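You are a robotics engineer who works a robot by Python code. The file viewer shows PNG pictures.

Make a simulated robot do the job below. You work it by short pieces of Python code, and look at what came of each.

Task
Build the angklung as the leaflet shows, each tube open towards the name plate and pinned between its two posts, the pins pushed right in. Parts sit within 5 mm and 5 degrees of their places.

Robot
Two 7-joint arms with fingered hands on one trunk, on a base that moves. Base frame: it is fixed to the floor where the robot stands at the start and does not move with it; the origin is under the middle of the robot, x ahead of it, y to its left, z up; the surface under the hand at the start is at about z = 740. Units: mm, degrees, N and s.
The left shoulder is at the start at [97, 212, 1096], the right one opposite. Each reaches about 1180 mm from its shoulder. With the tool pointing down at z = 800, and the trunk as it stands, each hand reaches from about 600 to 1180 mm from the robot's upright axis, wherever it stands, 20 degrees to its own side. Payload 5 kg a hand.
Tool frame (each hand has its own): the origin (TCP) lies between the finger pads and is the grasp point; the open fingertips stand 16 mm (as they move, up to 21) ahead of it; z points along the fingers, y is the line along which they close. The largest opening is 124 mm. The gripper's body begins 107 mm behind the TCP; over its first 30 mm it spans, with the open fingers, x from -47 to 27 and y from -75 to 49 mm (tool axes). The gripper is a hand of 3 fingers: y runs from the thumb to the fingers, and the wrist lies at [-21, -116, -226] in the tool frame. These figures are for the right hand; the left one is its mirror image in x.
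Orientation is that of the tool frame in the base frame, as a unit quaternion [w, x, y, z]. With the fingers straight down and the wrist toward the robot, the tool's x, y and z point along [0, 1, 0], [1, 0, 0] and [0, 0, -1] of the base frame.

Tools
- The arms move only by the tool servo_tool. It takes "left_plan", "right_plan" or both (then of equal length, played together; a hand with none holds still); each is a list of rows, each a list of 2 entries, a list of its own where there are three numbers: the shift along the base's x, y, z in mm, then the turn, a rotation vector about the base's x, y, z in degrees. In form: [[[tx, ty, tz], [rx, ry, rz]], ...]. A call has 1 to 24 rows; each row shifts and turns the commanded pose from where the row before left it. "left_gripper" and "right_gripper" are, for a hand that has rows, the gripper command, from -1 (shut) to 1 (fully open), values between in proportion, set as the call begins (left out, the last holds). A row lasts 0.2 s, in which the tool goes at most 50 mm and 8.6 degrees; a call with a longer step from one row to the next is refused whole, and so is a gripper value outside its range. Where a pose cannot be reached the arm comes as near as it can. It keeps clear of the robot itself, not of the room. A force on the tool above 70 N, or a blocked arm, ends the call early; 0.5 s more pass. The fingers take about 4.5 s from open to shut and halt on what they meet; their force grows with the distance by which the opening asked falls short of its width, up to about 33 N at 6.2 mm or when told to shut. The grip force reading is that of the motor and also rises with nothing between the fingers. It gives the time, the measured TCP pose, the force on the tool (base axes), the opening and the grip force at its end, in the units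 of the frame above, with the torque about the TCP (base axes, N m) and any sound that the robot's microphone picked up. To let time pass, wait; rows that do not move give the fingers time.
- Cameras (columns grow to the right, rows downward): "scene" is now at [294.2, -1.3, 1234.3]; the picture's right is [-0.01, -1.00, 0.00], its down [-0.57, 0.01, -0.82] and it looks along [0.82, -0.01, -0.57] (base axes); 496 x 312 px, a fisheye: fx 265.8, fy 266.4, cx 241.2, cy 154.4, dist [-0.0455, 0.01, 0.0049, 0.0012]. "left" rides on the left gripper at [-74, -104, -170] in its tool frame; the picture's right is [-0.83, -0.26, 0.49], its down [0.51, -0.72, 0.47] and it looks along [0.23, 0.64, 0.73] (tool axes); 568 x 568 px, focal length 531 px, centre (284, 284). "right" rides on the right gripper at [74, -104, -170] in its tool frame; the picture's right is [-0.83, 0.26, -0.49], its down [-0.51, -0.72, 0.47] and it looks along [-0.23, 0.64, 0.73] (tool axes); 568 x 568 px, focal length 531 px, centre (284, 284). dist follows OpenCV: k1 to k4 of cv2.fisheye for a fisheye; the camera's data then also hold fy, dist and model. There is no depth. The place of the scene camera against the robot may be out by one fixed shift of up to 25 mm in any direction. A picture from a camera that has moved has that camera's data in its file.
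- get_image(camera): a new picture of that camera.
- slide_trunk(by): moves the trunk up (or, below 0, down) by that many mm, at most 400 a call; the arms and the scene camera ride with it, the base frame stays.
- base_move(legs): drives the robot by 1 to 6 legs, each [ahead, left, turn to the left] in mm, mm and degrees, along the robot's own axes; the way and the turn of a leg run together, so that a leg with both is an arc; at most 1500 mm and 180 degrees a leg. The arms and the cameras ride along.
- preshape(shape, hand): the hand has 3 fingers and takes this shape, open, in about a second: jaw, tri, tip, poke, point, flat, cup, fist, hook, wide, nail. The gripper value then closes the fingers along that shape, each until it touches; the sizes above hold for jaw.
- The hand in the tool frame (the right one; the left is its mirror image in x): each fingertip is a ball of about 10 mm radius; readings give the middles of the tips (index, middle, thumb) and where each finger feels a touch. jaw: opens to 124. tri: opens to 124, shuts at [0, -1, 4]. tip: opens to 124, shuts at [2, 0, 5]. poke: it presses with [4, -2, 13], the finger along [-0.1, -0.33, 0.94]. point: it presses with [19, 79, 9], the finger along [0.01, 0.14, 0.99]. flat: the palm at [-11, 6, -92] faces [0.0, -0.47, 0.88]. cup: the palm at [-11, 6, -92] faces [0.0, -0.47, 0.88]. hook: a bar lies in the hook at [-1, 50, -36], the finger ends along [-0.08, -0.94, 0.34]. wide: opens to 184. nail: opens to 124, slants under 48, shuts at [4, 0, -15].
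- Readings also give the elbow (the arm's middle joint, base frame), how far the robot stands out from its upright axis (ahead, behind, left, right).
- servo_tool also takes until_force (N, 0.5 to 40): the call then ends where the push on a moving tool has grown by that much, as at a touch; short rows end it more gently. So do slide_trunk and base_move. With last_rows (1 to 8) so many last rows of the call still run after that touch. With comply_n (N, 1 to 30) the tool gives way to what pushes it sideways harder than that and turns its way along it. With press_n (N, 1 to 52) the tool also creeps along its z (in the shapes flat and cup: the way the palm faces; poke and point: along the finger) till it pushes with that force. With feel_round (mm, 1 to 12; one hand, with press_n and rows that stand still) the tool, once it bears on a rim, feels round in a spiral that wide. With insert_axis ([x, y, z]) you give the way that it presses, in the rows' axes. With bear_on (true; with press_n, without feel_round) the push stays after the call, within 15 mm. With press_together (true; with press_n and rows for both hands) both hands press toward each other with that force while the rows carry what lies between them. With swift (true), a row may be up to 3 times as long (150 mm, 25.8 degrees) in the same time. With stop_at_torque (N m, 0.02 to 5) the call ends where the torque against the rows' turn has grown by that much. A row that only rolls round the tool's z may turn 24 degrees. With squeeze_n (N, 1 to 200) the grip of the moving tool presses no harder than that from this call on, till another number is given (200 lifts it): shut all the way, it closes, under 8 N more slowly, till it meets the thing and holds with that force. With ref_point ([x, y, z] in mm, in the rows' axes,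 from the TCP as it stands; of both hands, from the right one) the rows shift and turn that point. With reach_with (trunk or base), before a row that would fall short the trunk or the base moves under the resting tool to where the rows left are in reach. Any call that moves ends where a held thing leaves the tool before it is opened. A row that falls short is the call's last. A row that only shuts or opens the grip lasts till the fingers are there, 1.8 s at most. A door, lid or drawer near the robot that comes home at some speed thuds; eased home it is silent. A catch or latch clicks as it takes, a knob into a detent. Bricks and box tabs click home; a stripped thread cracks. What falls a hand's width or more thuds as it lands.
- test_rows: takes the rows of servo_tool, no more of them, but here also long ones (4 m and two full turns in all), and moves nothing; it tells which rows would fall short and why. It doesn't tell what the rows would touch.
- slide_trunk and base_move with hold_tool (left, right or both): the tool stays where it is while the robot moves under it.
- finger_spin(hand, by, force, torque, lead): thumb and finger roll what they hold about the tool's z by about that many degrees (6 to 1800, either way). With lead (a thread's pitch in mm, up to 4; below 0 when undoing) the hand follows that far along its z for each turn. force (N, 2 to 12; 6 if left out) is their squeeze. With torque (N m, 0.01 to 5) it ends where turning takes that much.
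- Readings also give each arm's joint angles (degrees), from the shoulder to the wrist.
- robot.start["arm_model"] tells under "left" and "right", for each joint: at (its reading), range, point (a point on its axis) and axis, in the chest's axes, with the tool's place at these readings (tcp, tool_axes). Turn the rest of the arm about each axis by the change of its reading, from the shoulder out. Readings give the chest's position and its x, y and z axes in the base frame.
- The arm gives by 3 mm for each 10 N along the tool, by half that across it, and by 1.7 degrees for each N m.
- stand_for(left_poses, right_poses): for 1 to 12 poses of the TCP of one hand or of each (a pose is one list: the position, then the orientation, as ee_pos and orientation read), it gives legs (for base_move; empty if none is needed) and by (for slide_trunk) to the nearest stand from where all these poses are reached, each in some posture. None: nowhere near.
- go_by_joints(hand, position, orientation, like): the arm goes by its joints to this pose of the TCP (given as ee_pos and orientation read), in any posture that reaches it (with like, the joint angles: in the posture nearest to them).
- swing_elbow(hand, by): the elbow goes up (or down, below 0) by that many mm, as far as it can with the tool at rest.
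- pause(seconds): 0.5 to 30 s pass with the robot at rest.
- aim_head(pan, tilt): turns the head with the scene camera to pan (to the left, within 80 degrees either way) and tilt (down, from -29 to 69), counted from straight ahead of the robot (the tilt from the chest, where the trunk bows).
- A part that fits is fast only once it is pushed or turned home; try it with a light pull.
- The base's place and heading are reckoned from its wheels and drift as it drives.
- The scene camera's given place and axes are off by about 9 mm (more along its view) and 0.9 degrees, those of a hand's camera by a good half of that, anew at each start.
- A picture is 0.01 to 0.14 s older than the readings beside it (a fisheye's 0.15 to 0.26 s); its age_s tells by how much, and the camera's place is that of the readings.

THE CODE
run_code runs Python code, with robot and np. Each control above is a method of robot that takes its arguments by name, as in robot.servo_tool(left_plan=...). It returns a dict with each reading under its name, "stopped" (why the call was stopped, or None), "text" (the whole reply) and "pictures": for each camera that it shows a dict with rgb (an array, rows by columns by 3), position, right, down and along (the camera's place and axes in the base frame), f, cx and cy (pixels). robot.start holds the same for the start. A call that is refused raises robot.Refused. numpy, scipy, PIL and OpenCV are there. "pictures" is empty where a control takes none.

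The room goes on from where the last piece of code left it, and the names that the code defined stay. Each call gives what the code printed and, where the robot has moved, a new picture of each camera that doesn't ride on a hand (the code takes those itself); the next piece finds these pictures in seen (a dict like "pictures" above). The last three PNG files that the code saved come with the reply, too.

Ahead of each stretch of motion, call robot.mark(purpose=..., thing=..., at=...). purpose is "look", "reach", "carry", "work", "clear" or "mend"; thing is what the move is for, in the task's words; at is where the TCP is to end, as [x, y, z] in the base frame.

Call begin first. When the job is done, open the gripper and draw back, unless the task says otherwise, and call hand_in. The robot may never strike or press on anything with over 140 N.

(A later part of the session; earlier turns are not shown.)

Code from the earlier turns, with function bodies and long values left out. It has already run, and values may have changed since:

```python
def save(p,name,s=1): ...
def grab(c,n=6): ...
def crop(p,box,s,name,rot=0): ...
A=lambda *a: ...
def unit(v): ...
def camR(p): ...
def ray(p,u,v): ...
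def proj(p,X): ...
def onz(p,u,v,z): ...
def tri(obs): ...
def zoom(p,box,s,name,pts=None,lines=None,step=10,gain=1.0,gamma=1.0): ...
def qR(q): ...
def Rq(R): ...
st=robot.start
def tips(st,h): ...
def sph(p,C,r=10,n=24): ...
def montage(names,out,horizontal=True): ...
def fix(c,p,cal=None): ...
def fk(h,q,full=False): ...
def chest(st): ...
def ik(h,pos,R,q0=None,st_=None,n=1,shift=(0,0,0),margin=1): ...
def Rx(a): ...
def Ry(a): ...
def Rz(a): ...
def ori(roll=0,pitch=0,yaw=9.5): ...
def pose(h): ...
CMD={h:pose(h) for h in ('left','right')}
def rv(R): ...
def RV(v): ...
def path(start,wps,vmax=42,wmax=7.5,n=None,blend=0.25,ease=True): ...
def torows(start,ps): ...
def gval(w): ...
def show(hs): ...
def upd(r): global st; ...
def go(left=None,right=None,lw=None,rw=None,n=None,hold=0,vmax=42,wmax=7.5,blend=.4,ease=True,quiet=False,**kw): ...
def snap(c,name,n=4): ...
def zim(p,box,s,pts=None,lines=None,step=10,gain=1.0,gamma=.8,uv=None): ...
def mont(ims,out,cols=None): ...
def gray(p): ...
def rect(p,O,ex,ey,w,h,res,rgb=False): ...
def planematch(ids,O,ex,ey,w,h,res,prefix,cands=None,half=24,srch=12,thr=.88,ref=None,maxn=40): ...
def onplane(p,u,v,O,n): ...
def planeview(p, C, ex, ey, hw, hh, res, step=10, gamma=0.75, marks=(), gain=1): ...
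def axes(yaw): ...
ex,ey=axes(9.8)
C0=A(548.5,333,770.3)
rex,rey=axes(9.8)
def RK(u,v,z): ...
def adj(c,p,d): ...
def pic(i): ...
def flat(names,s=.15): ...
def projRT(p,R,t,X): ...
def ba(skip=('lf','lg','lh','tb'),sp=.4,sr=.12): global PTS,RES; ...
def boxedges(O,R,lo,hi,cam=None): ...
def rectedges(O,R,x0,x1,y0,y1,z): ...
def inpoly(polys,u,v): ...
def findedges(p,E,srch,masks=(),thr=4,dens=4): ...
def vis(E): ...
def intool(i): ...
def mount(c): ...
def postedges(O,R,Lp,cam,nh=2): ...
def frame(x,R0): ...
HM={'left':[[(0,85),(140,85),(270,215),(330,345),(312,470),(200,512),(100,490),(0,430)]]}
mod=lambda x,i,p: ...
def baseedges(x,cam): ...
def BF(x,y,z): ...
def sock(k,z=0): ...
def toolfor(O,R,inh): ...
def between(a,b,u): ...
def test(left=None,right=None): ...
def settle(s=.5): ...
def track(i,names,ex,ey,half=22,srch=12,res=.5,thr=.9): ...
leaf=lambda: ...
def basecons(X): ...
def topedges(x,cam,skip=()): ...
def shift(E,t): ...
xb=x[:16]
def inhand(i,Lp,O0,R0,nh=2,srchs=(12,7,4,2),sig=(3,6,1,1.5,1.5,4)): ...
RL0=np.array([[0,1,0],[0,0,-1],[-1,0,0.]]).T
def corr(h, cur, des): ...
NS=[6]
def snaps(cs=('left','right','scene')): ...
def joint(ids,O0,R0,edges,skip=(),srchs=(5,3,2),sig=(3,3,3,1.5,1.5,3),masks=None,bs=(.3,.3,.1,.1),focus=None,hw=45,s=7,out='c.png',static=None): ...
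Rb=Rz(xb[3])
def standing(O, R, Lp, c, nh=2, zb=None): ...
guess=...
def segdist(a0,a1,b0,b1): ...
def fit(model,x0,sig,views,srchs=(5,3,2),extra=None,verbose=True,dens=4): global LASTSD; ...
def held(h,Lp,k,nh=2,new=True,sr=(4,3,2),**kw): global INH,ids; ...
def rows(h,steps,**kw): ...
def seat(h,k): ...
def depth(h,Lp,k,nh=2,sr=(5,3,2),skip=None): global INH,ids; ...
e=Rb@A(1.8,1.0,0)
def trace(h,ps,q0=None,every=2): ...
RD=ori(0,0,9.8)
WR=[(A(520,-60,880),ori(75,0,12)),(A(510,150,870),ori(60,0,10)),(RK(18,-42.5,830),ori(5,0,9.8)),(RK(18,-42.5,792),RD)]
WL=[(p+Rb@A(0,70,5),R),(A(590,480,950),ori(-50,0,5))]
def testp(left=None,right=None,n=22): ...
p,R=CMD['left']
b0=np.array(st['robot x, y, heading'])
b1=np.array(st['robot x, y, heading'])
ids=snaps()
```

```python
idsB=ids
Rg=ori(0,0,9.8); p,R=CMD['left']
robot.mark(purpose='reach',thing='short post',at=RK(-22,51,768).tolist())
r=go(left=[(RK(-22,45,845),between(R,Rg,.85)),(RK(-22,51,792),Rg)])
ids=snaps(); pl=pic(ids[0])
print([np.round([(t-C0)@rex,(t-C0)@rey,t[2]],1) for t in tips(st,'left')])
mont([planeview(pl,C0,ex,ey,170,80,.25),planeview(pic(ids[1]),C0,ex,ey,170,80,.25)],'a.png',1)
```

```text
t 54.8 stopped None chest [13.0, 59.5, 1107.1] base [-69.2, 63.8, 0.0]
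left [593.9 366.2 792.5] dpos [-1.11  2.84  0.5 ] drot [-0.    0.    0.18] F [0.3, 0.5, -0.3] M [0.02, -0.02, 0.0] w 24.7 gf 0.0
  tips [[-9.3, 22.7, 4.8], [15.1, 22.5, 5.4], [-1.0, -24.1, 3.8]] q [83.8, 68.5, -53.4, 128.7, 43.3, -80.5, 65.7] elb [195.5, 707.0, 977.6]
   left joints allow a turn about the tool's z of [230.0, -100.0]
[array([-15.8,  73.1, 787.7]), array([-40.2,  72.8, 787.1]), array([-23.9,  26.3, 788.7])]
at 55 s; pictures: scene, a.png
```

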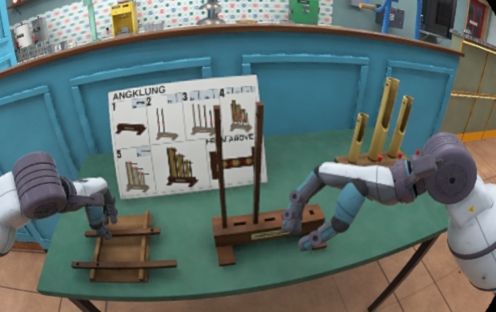

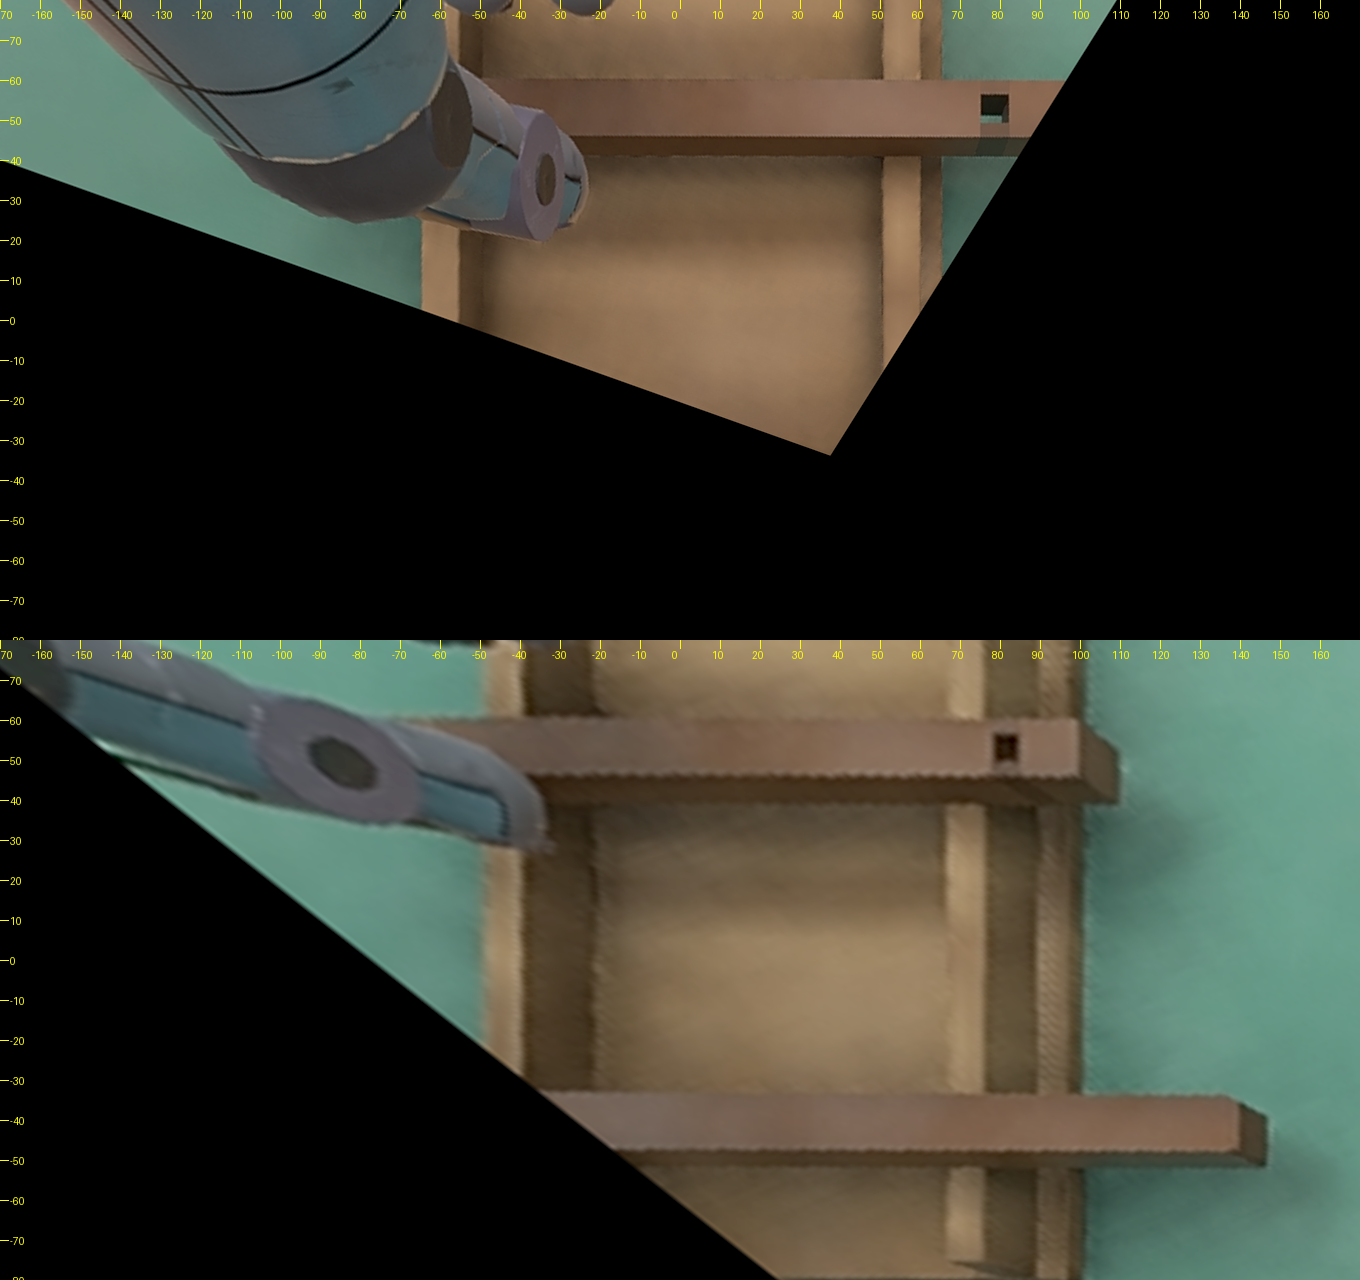

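```python
p,R=CMD['left']
r=go(left=[(p+rey*2.8+rex*3+A(0,0,-12),R),(p+rey*2.8+rex*3+A(0,0,-25),R)],n=5,until_force=4)
if not r['stopped']:
    r=go(left=[],lw=0,n=2,squeeze_n=12)
    ids=snaps(('left',)); a=guess('left',81)
    INHL,im=inhand(ids[0],199,(81,1,4),RL0,nh=1,srchs=(8,5,3,2)); im.save('b.png')
WR=[(A(500,110,880),ori(42,0,12)),(RK(18,-40.5,830),ori(5,0,9.8)),(RK(18,-40.5,792),RD)]
p,R=CMD['left']
WL=[(p+A(0,0,45),R),(A(600,570,880),ori(-20,0,9.8))]
o=trace('right',path(CMD['right'],WR,blend=.4)); o=trace('left',path(CMD['left'],WL,blend=.4),every=4)
testp(WL,WR,14)
```

```text
t 56.4 stopped None chest [13.3, 59.4, 1107.1] base [-69.1, 63.8, 0.0]
left [598.1 362.2 767.9] dpos [-0.18  1.32  0.9 ] drot [ 0.09 -0.07  0.18] F [-0.3, -0.5, 0.5] M [-0.01, 0.02, 0.01] w 24.7 gf 0.0
  tips [[-9.3, 22.7, 4.8], [15.1, 22.5, 5.4], [-1.0, -24.1, 3.8]] q [81.9, 67.3, -54.4, 127.6, 40.5, -79.2, 66.3] elb [198.8, 700.0, 965.4]
   left joints allow a turn about the tool's z of [230.0, -100.0]
t 57.8 stopped None chest [13.2, 59.4, 1107.1] base [-69.2, 63.8, 0.0]
left [597.6 360.7 766.9] dpos [-0.68 -0.18 -0.1 ] drot [ 0.09 -0.07  0.18] F [0.1, -0.4, -0.4] M [-0.01, 0.0, 0.01] w 8.9 gf 11.7
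  tips [[-9.4, 14.2, 4.0], [16.7, 13.4, 4.3], [0.5, -16.1, 3.3]] q [81.8, 67.3, -54.4, 127.6, 40.4, -79.1, 66.3] elb [198.8, 700.0, 965.4]
   left_mean force [-0.04, 0.21, 0.08]
   left_touch [[-9.2, 5.8, 5.3], [15.5, 5.8, 5.4], [0.5, -8.1, 3.8]]
   right_mean force [0.15, -0.19, 0.17]
   left joints allow a turn about the tool's z of [230.0, -100.0]
touch angle 0.0
fit [80.68 -3.31  2.38  1.9  -0.37 -1.5 ] 
 sd [0.13 0.16 0.29 0.36 0.21 0.14]
 n,med [(114, 0.08)]
0 [507. -24. 896.] 0.0 [  65.   50.  -23.  132. -101.   69. -135.] [ 214. -510.  835.] [ 467. -219. 1054.]
2 [504.  42. 888.] 0.0 [  67.   43.  -28.  135. -116.   72. -121.] [ 245. -463.  801.] [ 444. -151. 1044.]
4 [502. 118. 877.] 0.0 [  71.   32.  -38.  137. -132.   80. -110.] [ 295. -390.  774.] [ 424.  -60. 1040.]
6 [505. 193. 859.] 0.0 [  80.   21.  -51.  132. -145.   94. -107.] [ 365. -296.  785.] [ 415.   54. 1052.]
8 [509. 268. 840.] 0.0 [  88.    9.  -62.  123. -153.  105. -106.] [ 419. -196.  819.] [ 408.  179. 1056.]
10 [512. 308. 806.] 0.0 [  92.    2.  -70.  114. -157.  110. -107.] [ 434. -137.  838.] [ 402.  261. 1030.]
11 [512. 308. 792.] 0.0 [  92.    2.  -72.  113. -158.  110. -107.] [ 433. -136.  837.] [ 401.  268. 1017.]
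0 [598. 361. 780.] 0.0 [ 83.  67. -54. 128.  42. -80.  66.] [199. 702. 968.] [ 481.  362. 1005.]
4 [599. 462. 845.] 0.0 [ 83.  84. -49. 123.  61. -61.  57.] [ 105.  743. 1059.] [ 475.  500. 1063.]
8 [600. 570. 880.] 0.0 [ 82.  94. -50. 112.  88. -44.  36.] [  40.  750. 1118.] [ 469.  646. 1085.]
every row is in reach
left fingertips at the last pose, as now bent (base frame): [[615.0, 564.0, 878.0], [610.0, 587.0, 870.0], [584.0, 568.0, 877.0]]
right fingertips at the last pose, as now bent (base frame): [[530.0, 320.0, 787.0], [534.0, 298.0, 787.0], [491.0, 306.0, 788.0]]
at 58 s; pictures: scene, b.png
```

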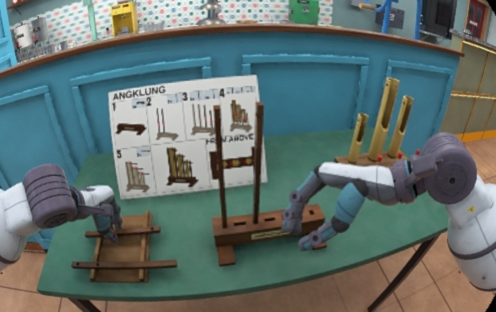

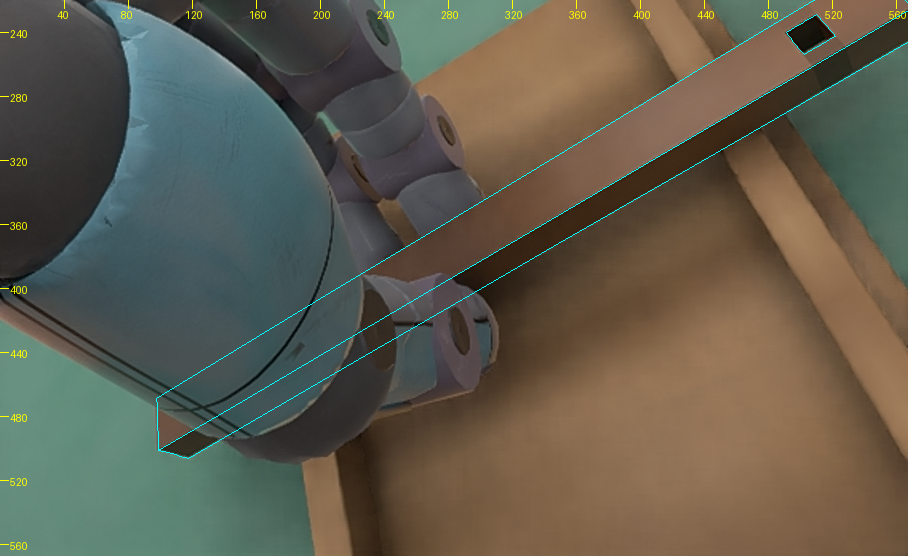

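```python
WL=[(p+A(0,0,45),R),(A(600,520,880),ori(-25,0,9.8))]
robot.mark(purpose='reach',thing='middle post',at=RK(18,-40.5,768).tolist())
r=go(left=WL,right=WR,rw=27,n=14)
ids=snaps(); pr=pic(ids[1]); idsD=ids
print([np.round([(t-C0)@rex,(t-C0)@rey,t[2]],1) for t in tips(st,'right')])
planeview(pr,C0,ex,ey,170,100,.25).save('a.png')
zim(pr,(0,0,568,568),2.4,step=20,pts=sum([sph(pr,c,9.5) for c in tips(st,'right')],[])).save('b.png')
```

```text
t 60.5 stopped stopped in row 11 (left hand): the held thing left the tool; the commanded pose is now the measured one chest [12.7, 58.3, 1107.3] base [-69.1, 63.6, 0.0]
left [599.2 482.5 862.5] dpos [ -0.8 -37.5 -17.5] drot [5.8  0.85 0.03] F [-0.5, -0.1, 0.3] M [0.01, -0.02, 0.02] w 0.2 gf 12.1
  tips [[-8.7, 7.0, 4.9], [16.1, 7.7, 4.4], [0.7, -9.2, 3.9]] q [80.2, 89.2, -47.8, 119.9, 73.2, -48.4, 52.6] elb [68.7, 747.9, 1091.3]
right [510.1 275.6 841.1] dpos [ -1.55 -32.77  49.1 ] drot [11.09  1.77  0.31] F [0.0, 0.1, 0.4] M [0.05, 0.0, 0.02] w 25.2 gf 0.0
  tips [[7.4, 23.0, 4.7], [-14.7, 21.9, 5.2], [-0.5, -24.9, 3.9]] q [98.9, 11.6, -71.6, 121.3, -145.6, 100.5, -96.3] elb [455.4, -214.0, 893.9]
   left joints allow a turn about the tool's z of [210.0, -130.0]
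   right joints allow a turn about the tool's z of [280.0, -70.0]
   heard thud
   stopped in row 11 (left hand) the held thing left the tool; the commanded pose is now the measured one
[array([ 41.7, -24.6, 838. ]), array([ 63.3, -25.6, 833.2]), array([ 49.9, -72.5, 837.1])]
at 60 s; pictures: scene, a.png, b.png
```

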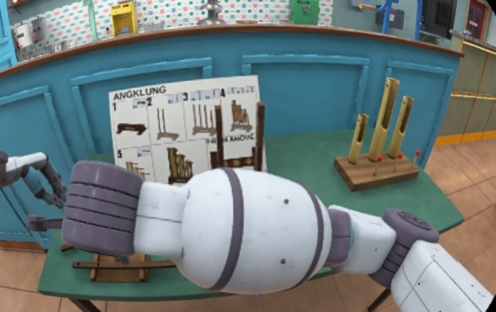

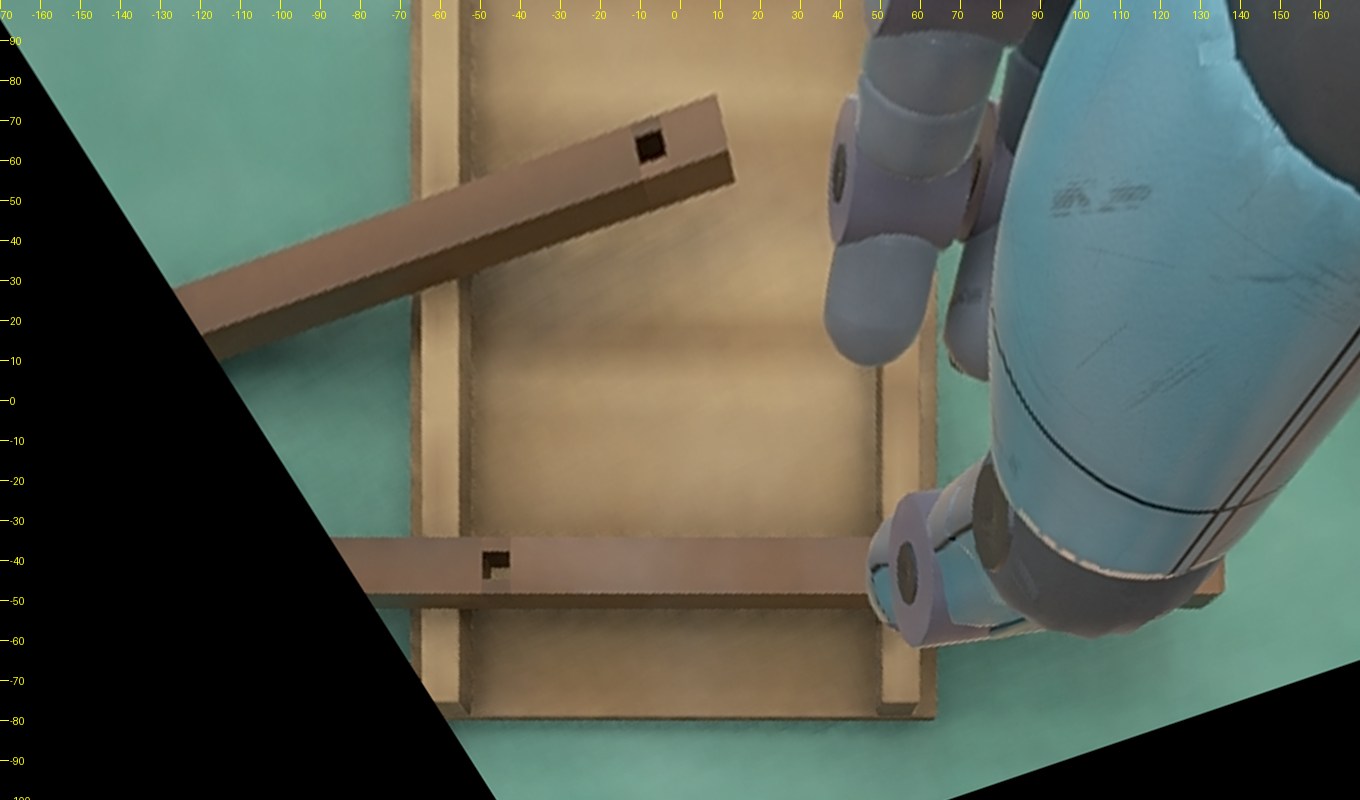

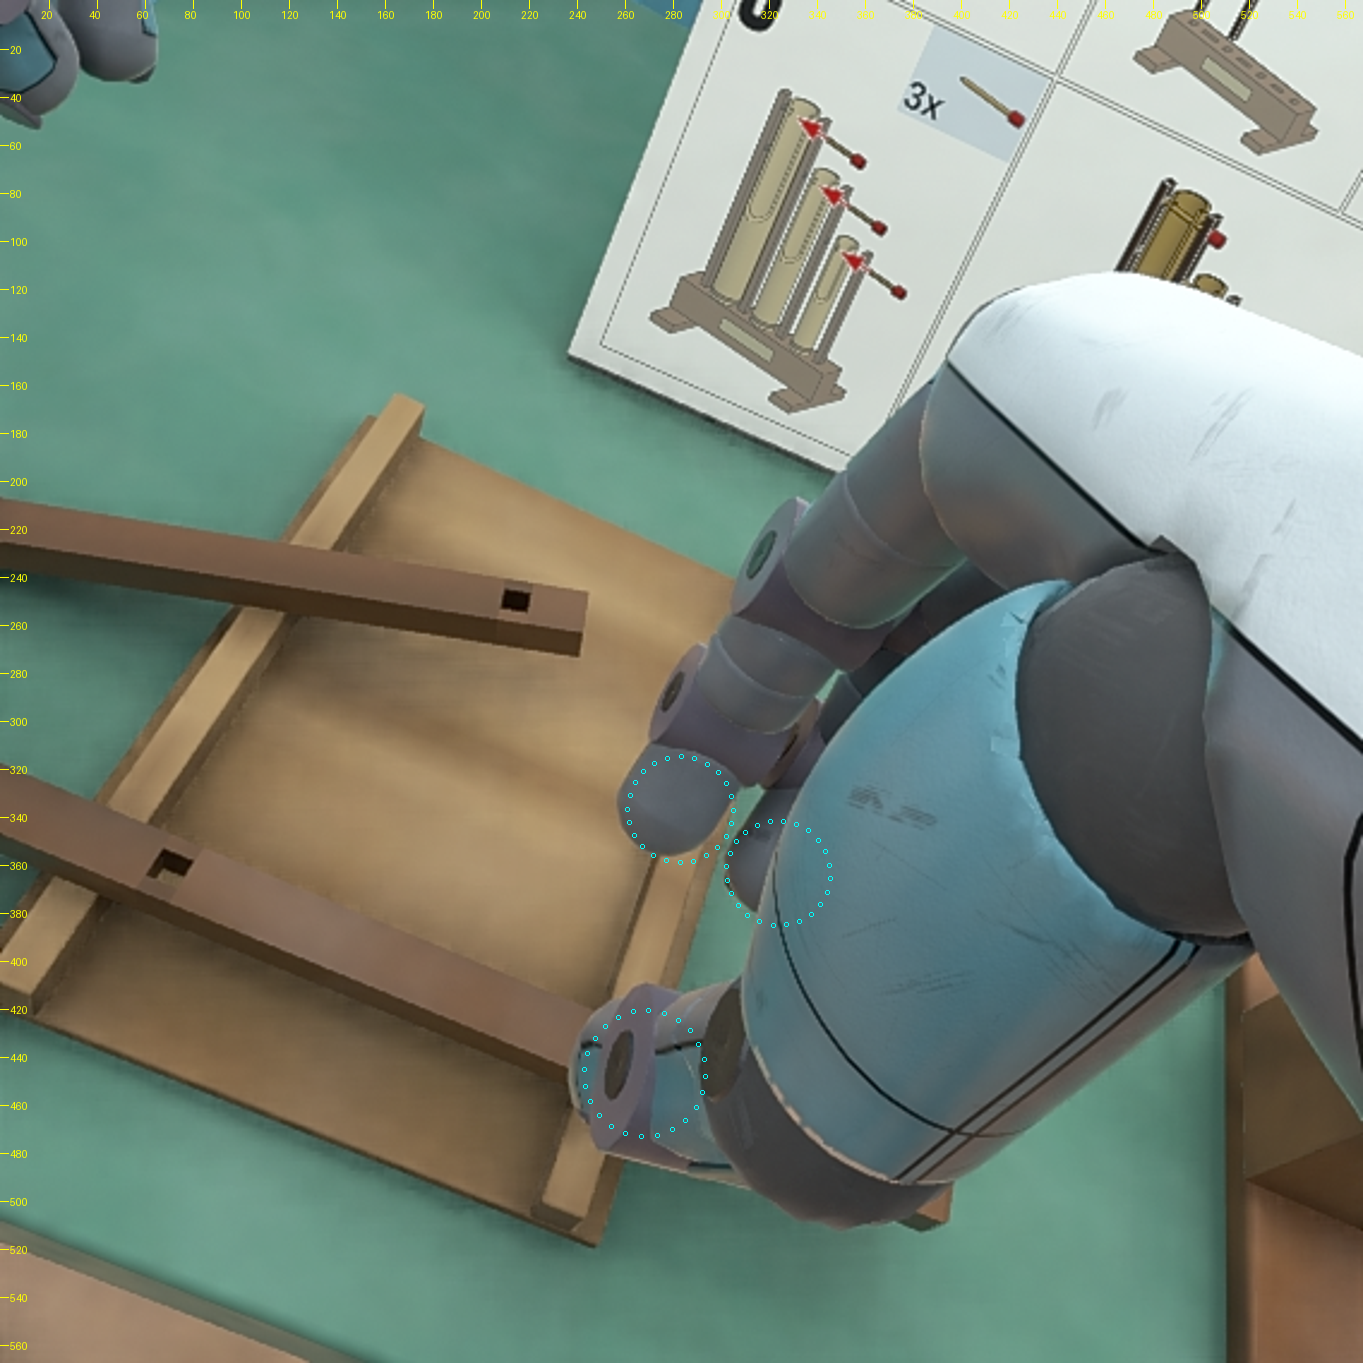

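```python
robot.mark(purpose='reach',thing='middle post',at=RK(16,-41,768).tolist())
r=go(right=[(RK(16,-41,792),RD)],n=5)
ids=snaps(); pr=pic(ids[1])
print([np.round([(t-C0)@rex,(t-C0)@rey,t[2]],1) for t in tips(st,'right')])
RR0=np.array([[0,1,0],[0,0,1],[1,0,0.]]).T
# D in the tool frame, from its own camera
p_,R_=pose('right'); OD=R_.T@(RK(135,-41.3,762.9)-p_); print(OD)
pt=intool(ids[1]); mod=lambda x,k,p: postedges(*frame(x,RR0),254,p['position'])
x=fit(mod,[*OD,0,0,0],[3,3,3,.3,.3,1],[(pt,HM['right'],.7)],(6,4,3,2))
zim(pt,(0,0,568,568),2,step=20,lines=vis(mod(x,0,pt))).save('b.png')
zim(pic(ids[0]),(0,0,568,568),2,step=20).save('a.png')
```

```text
t 62.0 stopped None chest [12.7, 58.8, 1108.8] base [-69.1, 63.7, 0.0]
right [512.2 312.9 791.1] dpos [ 1.38  2.65 -0.9 ] drot [-0.07 -0.09  0.34] F [0.3, -0.3, -0.2] M [-0.02, -0.02, -0.03] w 25.2 gf 0.1
  tips [[7.4, 23.0, 4.7], [-14.7, 21.9, 5.2], [-0.5, -24.9, 3.9]] q [112.6, 5.3, -89.5, 112.6, -139.3, 97.6, -87.4] elb [498.2, -158.6, 990.6]
   right joints allow a turn about the tool's z of [90.0, -70.0]
[array([  6.1, -16.2, 786.4]), array([ 28.2, -17.2, 786. ]), array([ 14.3, -64.1, 787.2])]
[-121.31   -2.86   28.38]
fit [-119.05   -3.8    26.97   -0.29   -0.06    0.37] 
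 sd [0.09 0.13 0.2  0.24 0.15 0.08]
 n,med [(125, 0.11)]
at 62 s; pictures: scene, b.png, a.png
```

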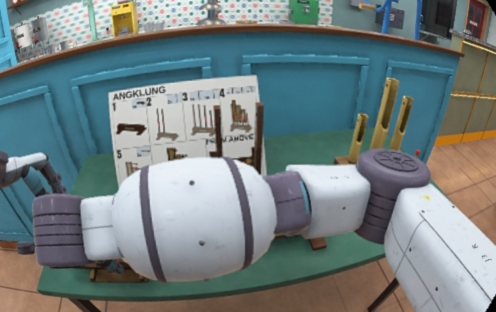

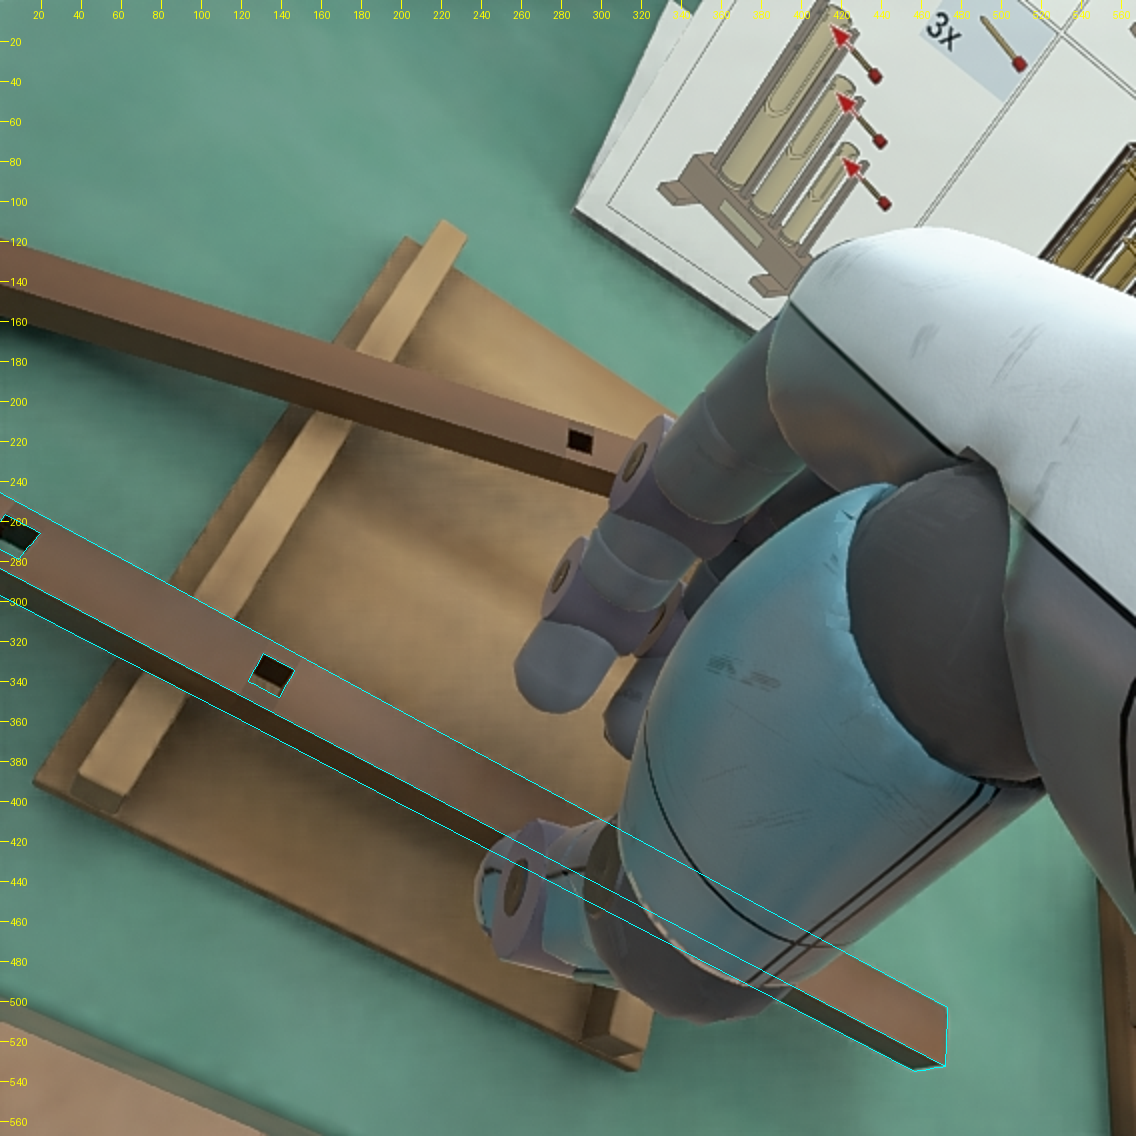

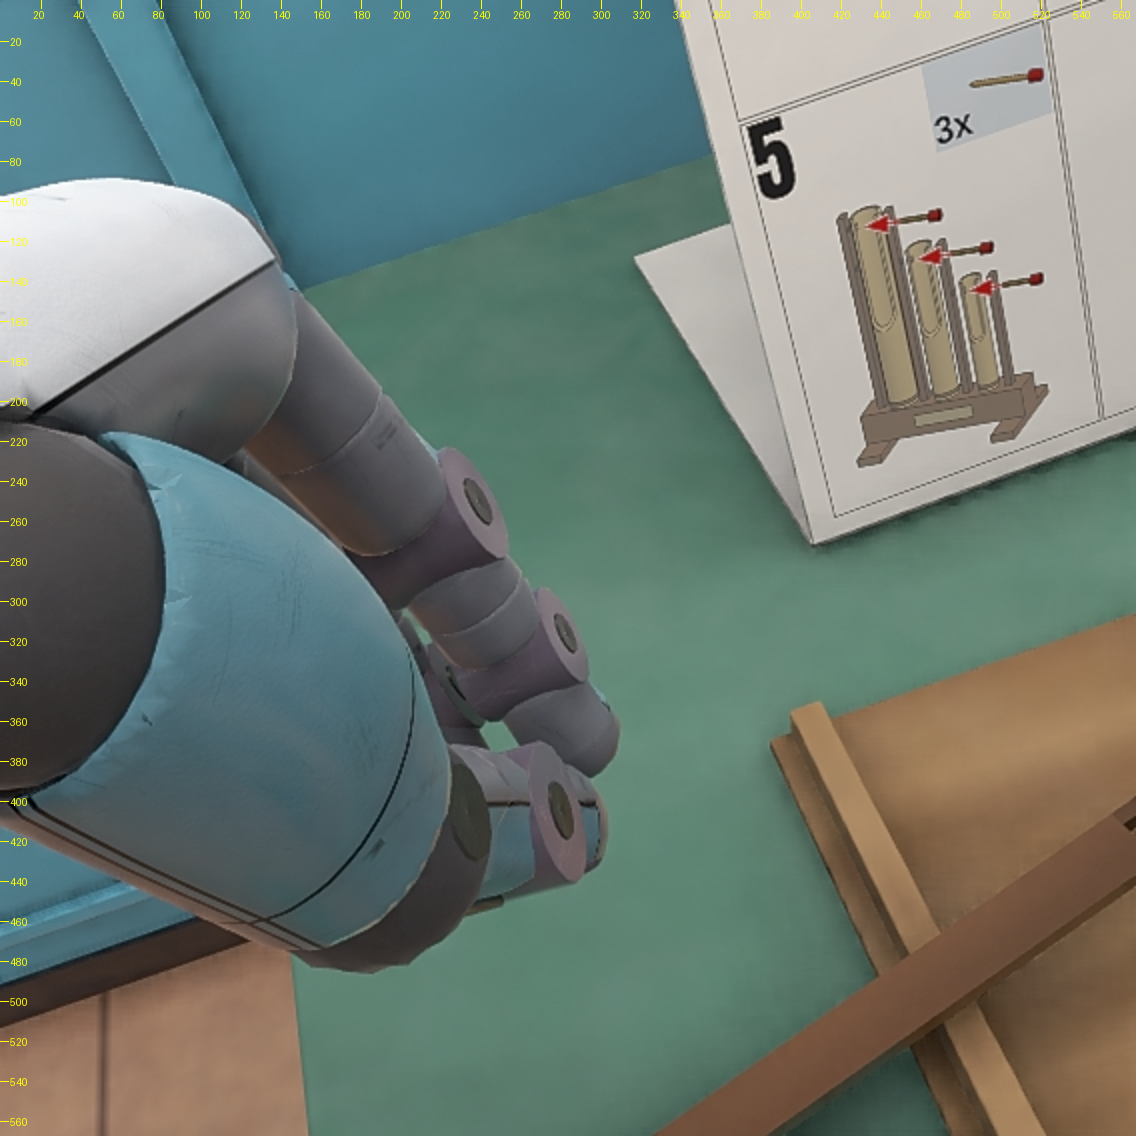

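```python
p,R=CMD['right']
r=go(right=[(p-rey*1.8+A(0,0,-11),R),(p-rey*1.8+A(0,0,-23.2),R)],n=5,until_force=4)
def dfit(h,Lp,O,R0,nh=2,sig=(3,3,3,.3,.3,1),sr=(6,4,3,2)):
    i=snaps((h,))[0]; pt=intool(i); mod=lambda x,k,p: postedges(*frame(x,R0),Lp,p['position'],nh)
    x=fit(mod,[*O,0,0,0],sig,[(pt,HM[h],.7)],sr); zim(pt,(0,200,568,568),2,step=20,lines=vis(mod(x,0,pt))).save('b.png'); return frame(x,R0)
O,Rp=dfit('right',254,(-119,-2,4.5),RR0); print('post at the fingers',O+Rp[:,2]*119)
```

```text
t 63.5 stopped None chest [12.6, 58.9, 1108.8] base [-69.2, 63.7, 0.0]
right [509.5 311.8 767.7] dpos [ 0.45  1.85 -1.1 ] drot [0.   0.   0.34] F [0.1, -0.5, -0.1] M [0.04, -0.02, 0.01] w 25.2 gf 0.0
  tips [[7.4, 23.0, 4.7], [-14.7, 21.9, 5.2], [-0.5, -24.9, 3.9]] q [111.4, 5.5, -91.2, 112.4, -141.0, 96.4, -86.6] elb [495.9, -165.9, 980.6]
   right joints allow a turn about the tool's z of [270.0, -70.0]
fit [-119.32   -1.66    5.7    -0.29   -0.15    0.38] 
 sd [0.08 0.12 0.17 0.24 0.11 0.07]
 n,med [(126, 0.15)]
post at the fingers [-0.32 -0.86  6.02]
at 63 s; pictures: scene, b.png
```

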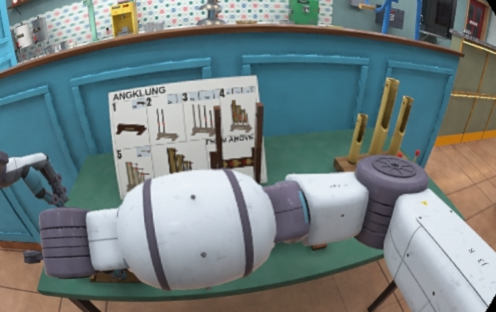

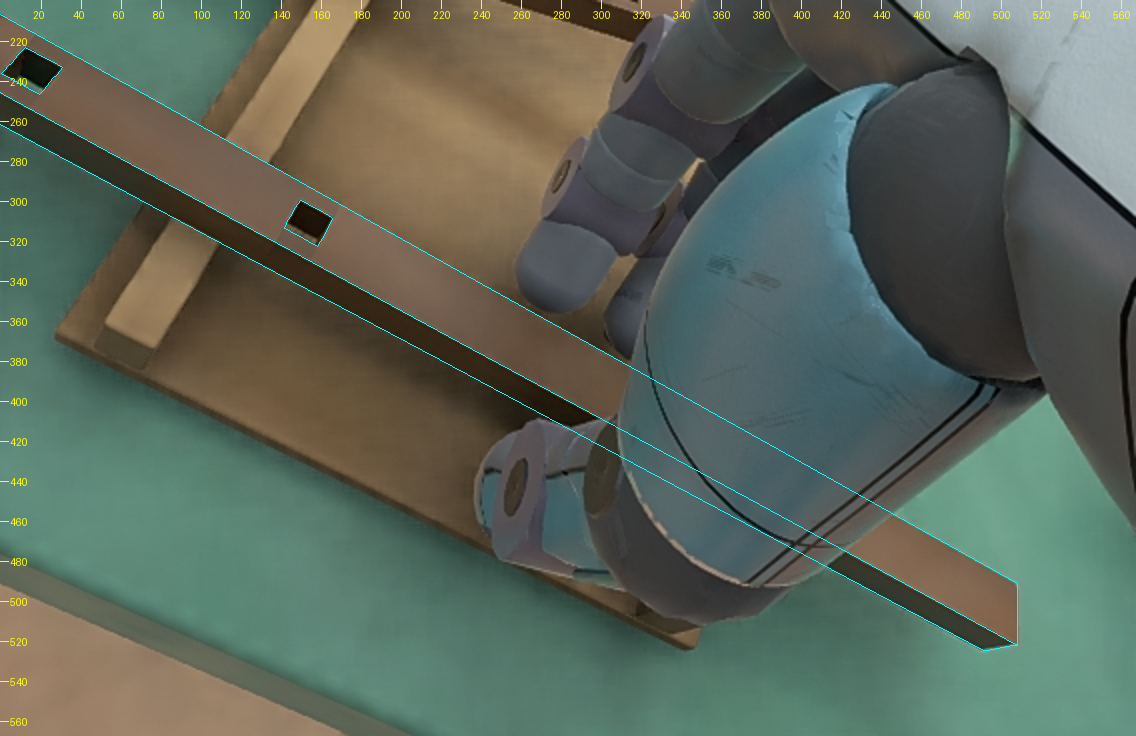

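```python
p,R=CMD['right']
r=go(right=[(p+A(0,0,-1.2),R)],n=1,hold=2,rw=0,squeeze_n=12)
ids=snaps(('right',))
INH,im=inhand(ids[0],254,O,Rp,srchs=(8,5,3,2)); im.save('b.png')
print([INH[1].T@(np.array(t)-INH[0]) for t in st['right_touch']])
# pose of the fallen short post from both hand cameras
RB0=Rz(9.8+20)@Rx(-8.5)@np.array([[1,0,0],[0,0,1],[0,-1,0.]]).T
hB=tri([(pic(idsD[1]),214.5,249.5),(pic('R'+str(NS[0]-2)),289.5,220),(pic(idsD[0]),566,409)]); print(hB)
OB=hB[0]-RB0@A(0,5,181)
V=[(pic(idsD[1]),HM['right'],.7),(pic('R'+str(NS[0]-2)),HM['right'],.7),(pic(idsD[0]),HM['left'],.7)]
mod=lambda x,i,p: shift(postedges(*frame(x,RB0),199,p['position'],1),x[6+3*i:9+3*i])
x=fit(mod,[*OB,0,0,0]+[0]*9,[8,8,8,3,3,3]+[1]*9,V,(8,5,3,2))
PB=frame(x,RB0); print(PB)
mont([zim(v[0],(0,0,568,568),1.1,step=40,lines=vis(mod(x,i,v[0]))) for i,v in enumerate(V)],'a.png')
```

```text
t 64.5 stopped None chest [12.6, 58.9, 1108.8] base [-69.2, 63.8, 0.0]
right [509.  311.4 765.5] dpos [-0.05  1.45 -2.1 ] drot [-0.07 -0.09  0.34] F [0.1, -1.0, -0.7] M [-0.02, 0.01, 0.04] w 10.9 gf 12.0
  tips [[8.9, 12.9, 5.5], [-16.1, 13.8, 5.1], [0.1, -16.9, 3.3]] q [111.3, 5.5, -91.3, 112.4, -141.1, 96.3, -86.6] elb [494.0, -161.6, 977.3]
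   left_mean force [-0.09, -0.14, -0.08]
   right_mean force [0.17, -0.2, 0.24]
   right_touch [[8.4, 5.5, 4.9], [-15.9, 5.8, 5.6], [0.4, -8.0, 3.8]]
   right joints allow a turn about the tool's z of [270.0, -70.0]
fit [-119.11   -1.97    2.92   -1.2    -0.41   -0.56] 
 sd [0.08 0.13 0.19 0.39 0.12 0.07]
 n,med [(125, 0.12)]
[array([  7.82,   0.93, 127.5 ]), array([  8.03,   1.88, 103.21]), array([ -5.67,  -0.44, 119.53])]
(array([604.97, 349.11, 774.6 ]), [array([1.3, 0.1]), array([ 1.3, -0.8]), array([-1.6,  2.6])])
fit [537.02 509.02 723.6   -4.56  -7.02  -6.64  -0.01   0.38  -0.45   0.04   0.58  -0.47   0.29  -0.88   0.62] 
 sd [0.99 0.62 1.27 0.28 0.47 0.16 0.76 0.68 0.85 0.82 0.62 0.83 0.77 0.72 0.9 ]
 n,med [(85, 0.94), (64, 1.05), (79, 0.85)]
(array([537.02, 509.02, 723.6 ]), array([[ 0.92, -0.17,  0.36],
       [ 0.4 ,  0.22, -0.89],
       [ 0.07,  0.96,  0.27]]))
at 65 s; pictures: scene, b.png, a.png
```

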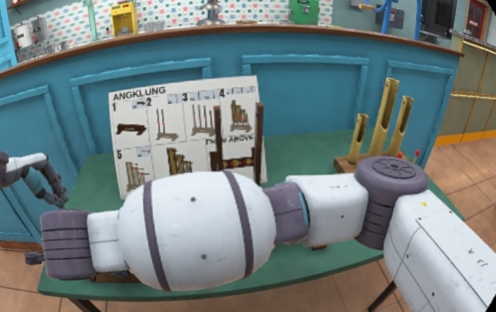

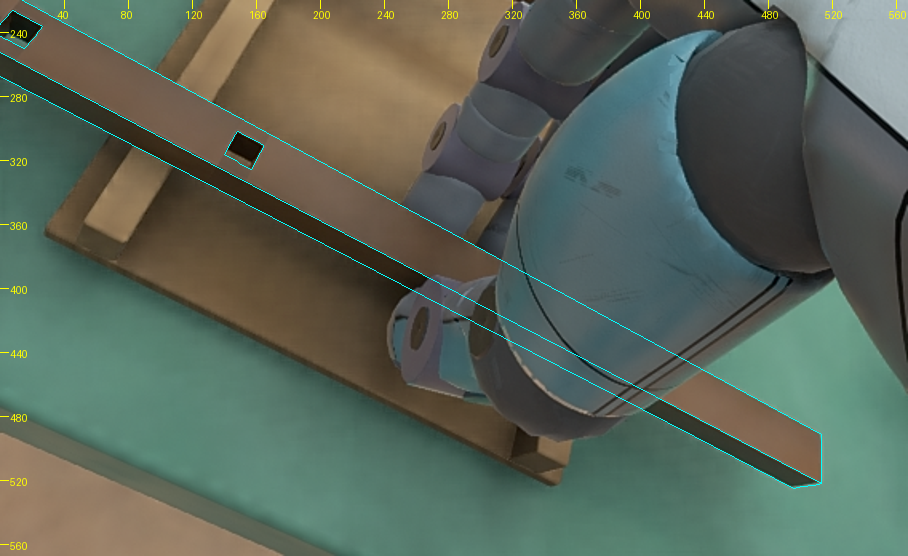

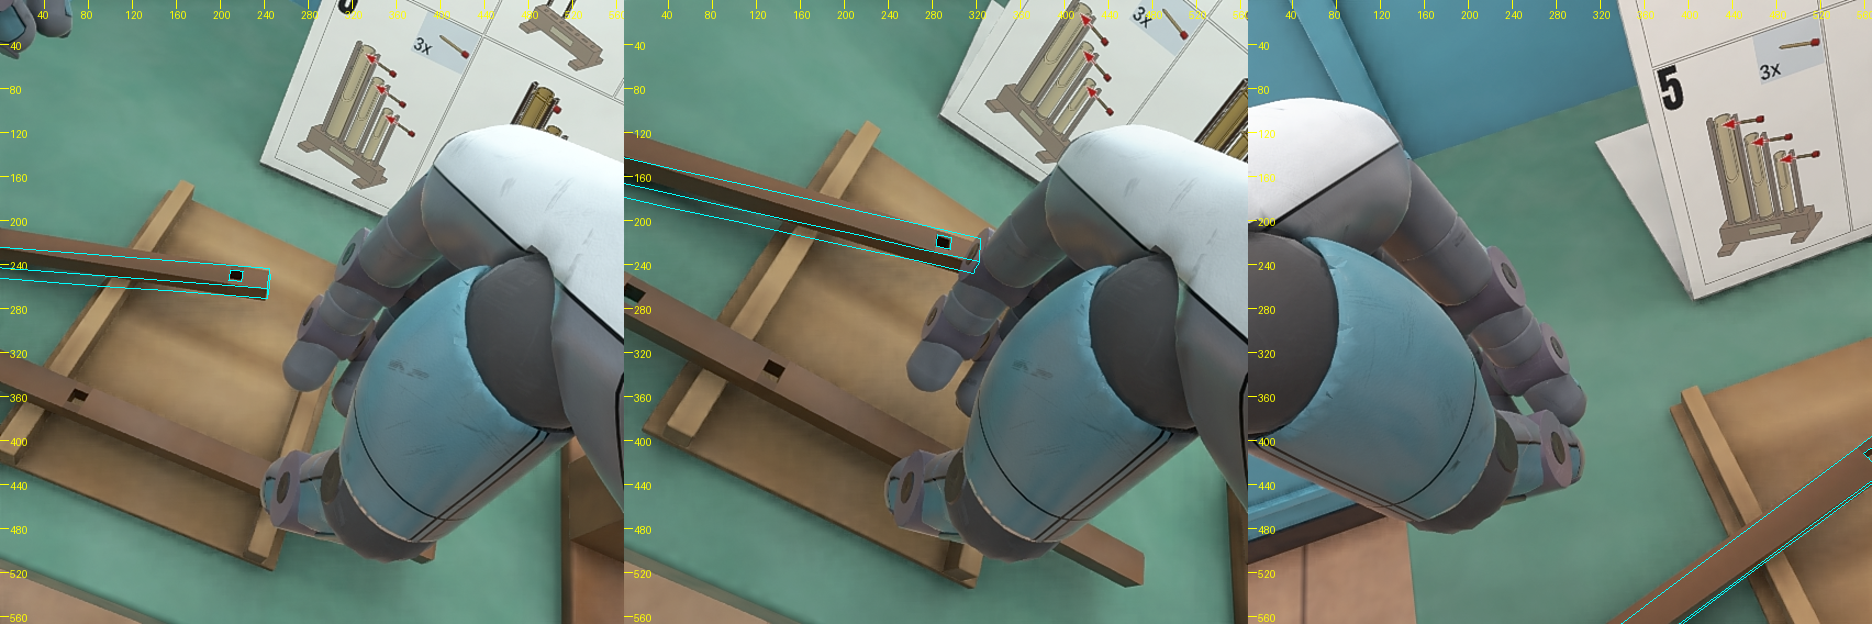

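```python
T3=toolfor(sock(3,10),Rb,INH); p0,R0_=CMD['right']
WR=[(p0+A(0,0,40),R0_),(A(505,200,885),between(R0_,T3[1],.38)),(A(530,-50,940),T3[1]),(T3[0]+A(0,-3,14),T3[1]),T3]
ps=path(CMD['right'],WR,blend=.4,n=24); print(len(ps))
print([round(min(segdist(p+R@INH[0],p+R@(INH[0]+INH[1][:,2]*254),sock(k),sock(k,275)) for k in (1,2))) for p,R in ps]); print([round((p+R@INH[0])[2]) for p,R in ps])
print([round(min(segdist(p+R@A(0,45,5),p+R@A(0,80,-70),sock(k),sock(k,275)) for k in (1,2))) for p,R in ps])
testp(None,WR,24)
robot.mark(purpose='carry',thing='middle post',at=T3[0].tolist())
r=go(right=WR,n=24)
if not r['stopped']:
    ids=snaps()
    INH,im=inhand(ids[1],254,*INH,srchs=(5,3,2)); im.save('b.png')
    p_,R_=pose('right'); O0,R0=p_+R_@INH[0],R_@INH[1]; print('kin',Rb.T@(O0-xb[:3]),rv(Rb.T@R0))
    PO=joint(ids[1:],O0,R0,lambda O,R,c:postedges(O,R,254,c),skip=['p1','p2','p3'],srchs=(7,5,3,2))
```

```text
24
[130, 129, 121, 110, 103, 97, 93, 91, 90, 91, 93, 95, 97, 98, 100, 102, 104, 106, 107, 98, 80, 70, 68, 66]
[775, 796, 805, 806, 808, 809, 811, 811, 811, 810, 808, 806, 806, 806, 807, 809, 812, 815, 819, 820, 820, 819, 815, 805]
[230, 229, 213, 190, 166, 143, 120, 95, 70, 44, 18, 17, 28, 15, 28, 41, 54, 65, 69, 66, 62, 71, 81, 80]
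every row is in reach
right fingertips at the last pose, as now bent (base frame): [[649.0, -31.0, 932.0], [650.0, -31.0, 907.0], [620.0, -39.0, 923.0]]
t 70.2 stopped None chest [13.7, 59.7, 1108.1] base [-69.2, 63.7, 0.0]
right [636.6 -38.3 923.8] dpos [-0.18  1.11  0.1 ] drot [-0.28 -0.36  0.04] F [-0.8, 0.0, -0.9] M [-0.02, 0.0, 0.01] w 9.9 gf 11.9
  tips [[7.7, 12.1, 5.2], [-16.1, 13.8, 5.1], [0.2, -16.3, 3.0]] q [62.4, 51.2, -31.9, 109.7, -52.2, 30.4, -156.9] elb [197.6, -514.4, 829.6]
   right_touch [[7.6, 6.2, 4.9], [-15.4, 6.0, 5.9], [-0.2, -8.0, 3.6]]
   right joints allow a turn about the tool's z of [360.0, -20.0]
fit [-119.28   -0.58    4.      1.03    0.61   -0.37] 
 sd [0.09 0.14 0.18 0.48 0.13 0.08]
 n,med [(110, 0.14)]
kin [  2.01 -31.48   9.91] [ 0.29 -0.68  1.07]
 n,med [(176, 0.16), (167, 0.25)]
in base frame [  2.03 -31.02   7.43] rot [ 0.61 -0.85  1.16] view shifts [ 0.49  0.2   1.2   0.39 -0.91  0.27]
at 70 s; pictures: scene, b.png, c.png
```

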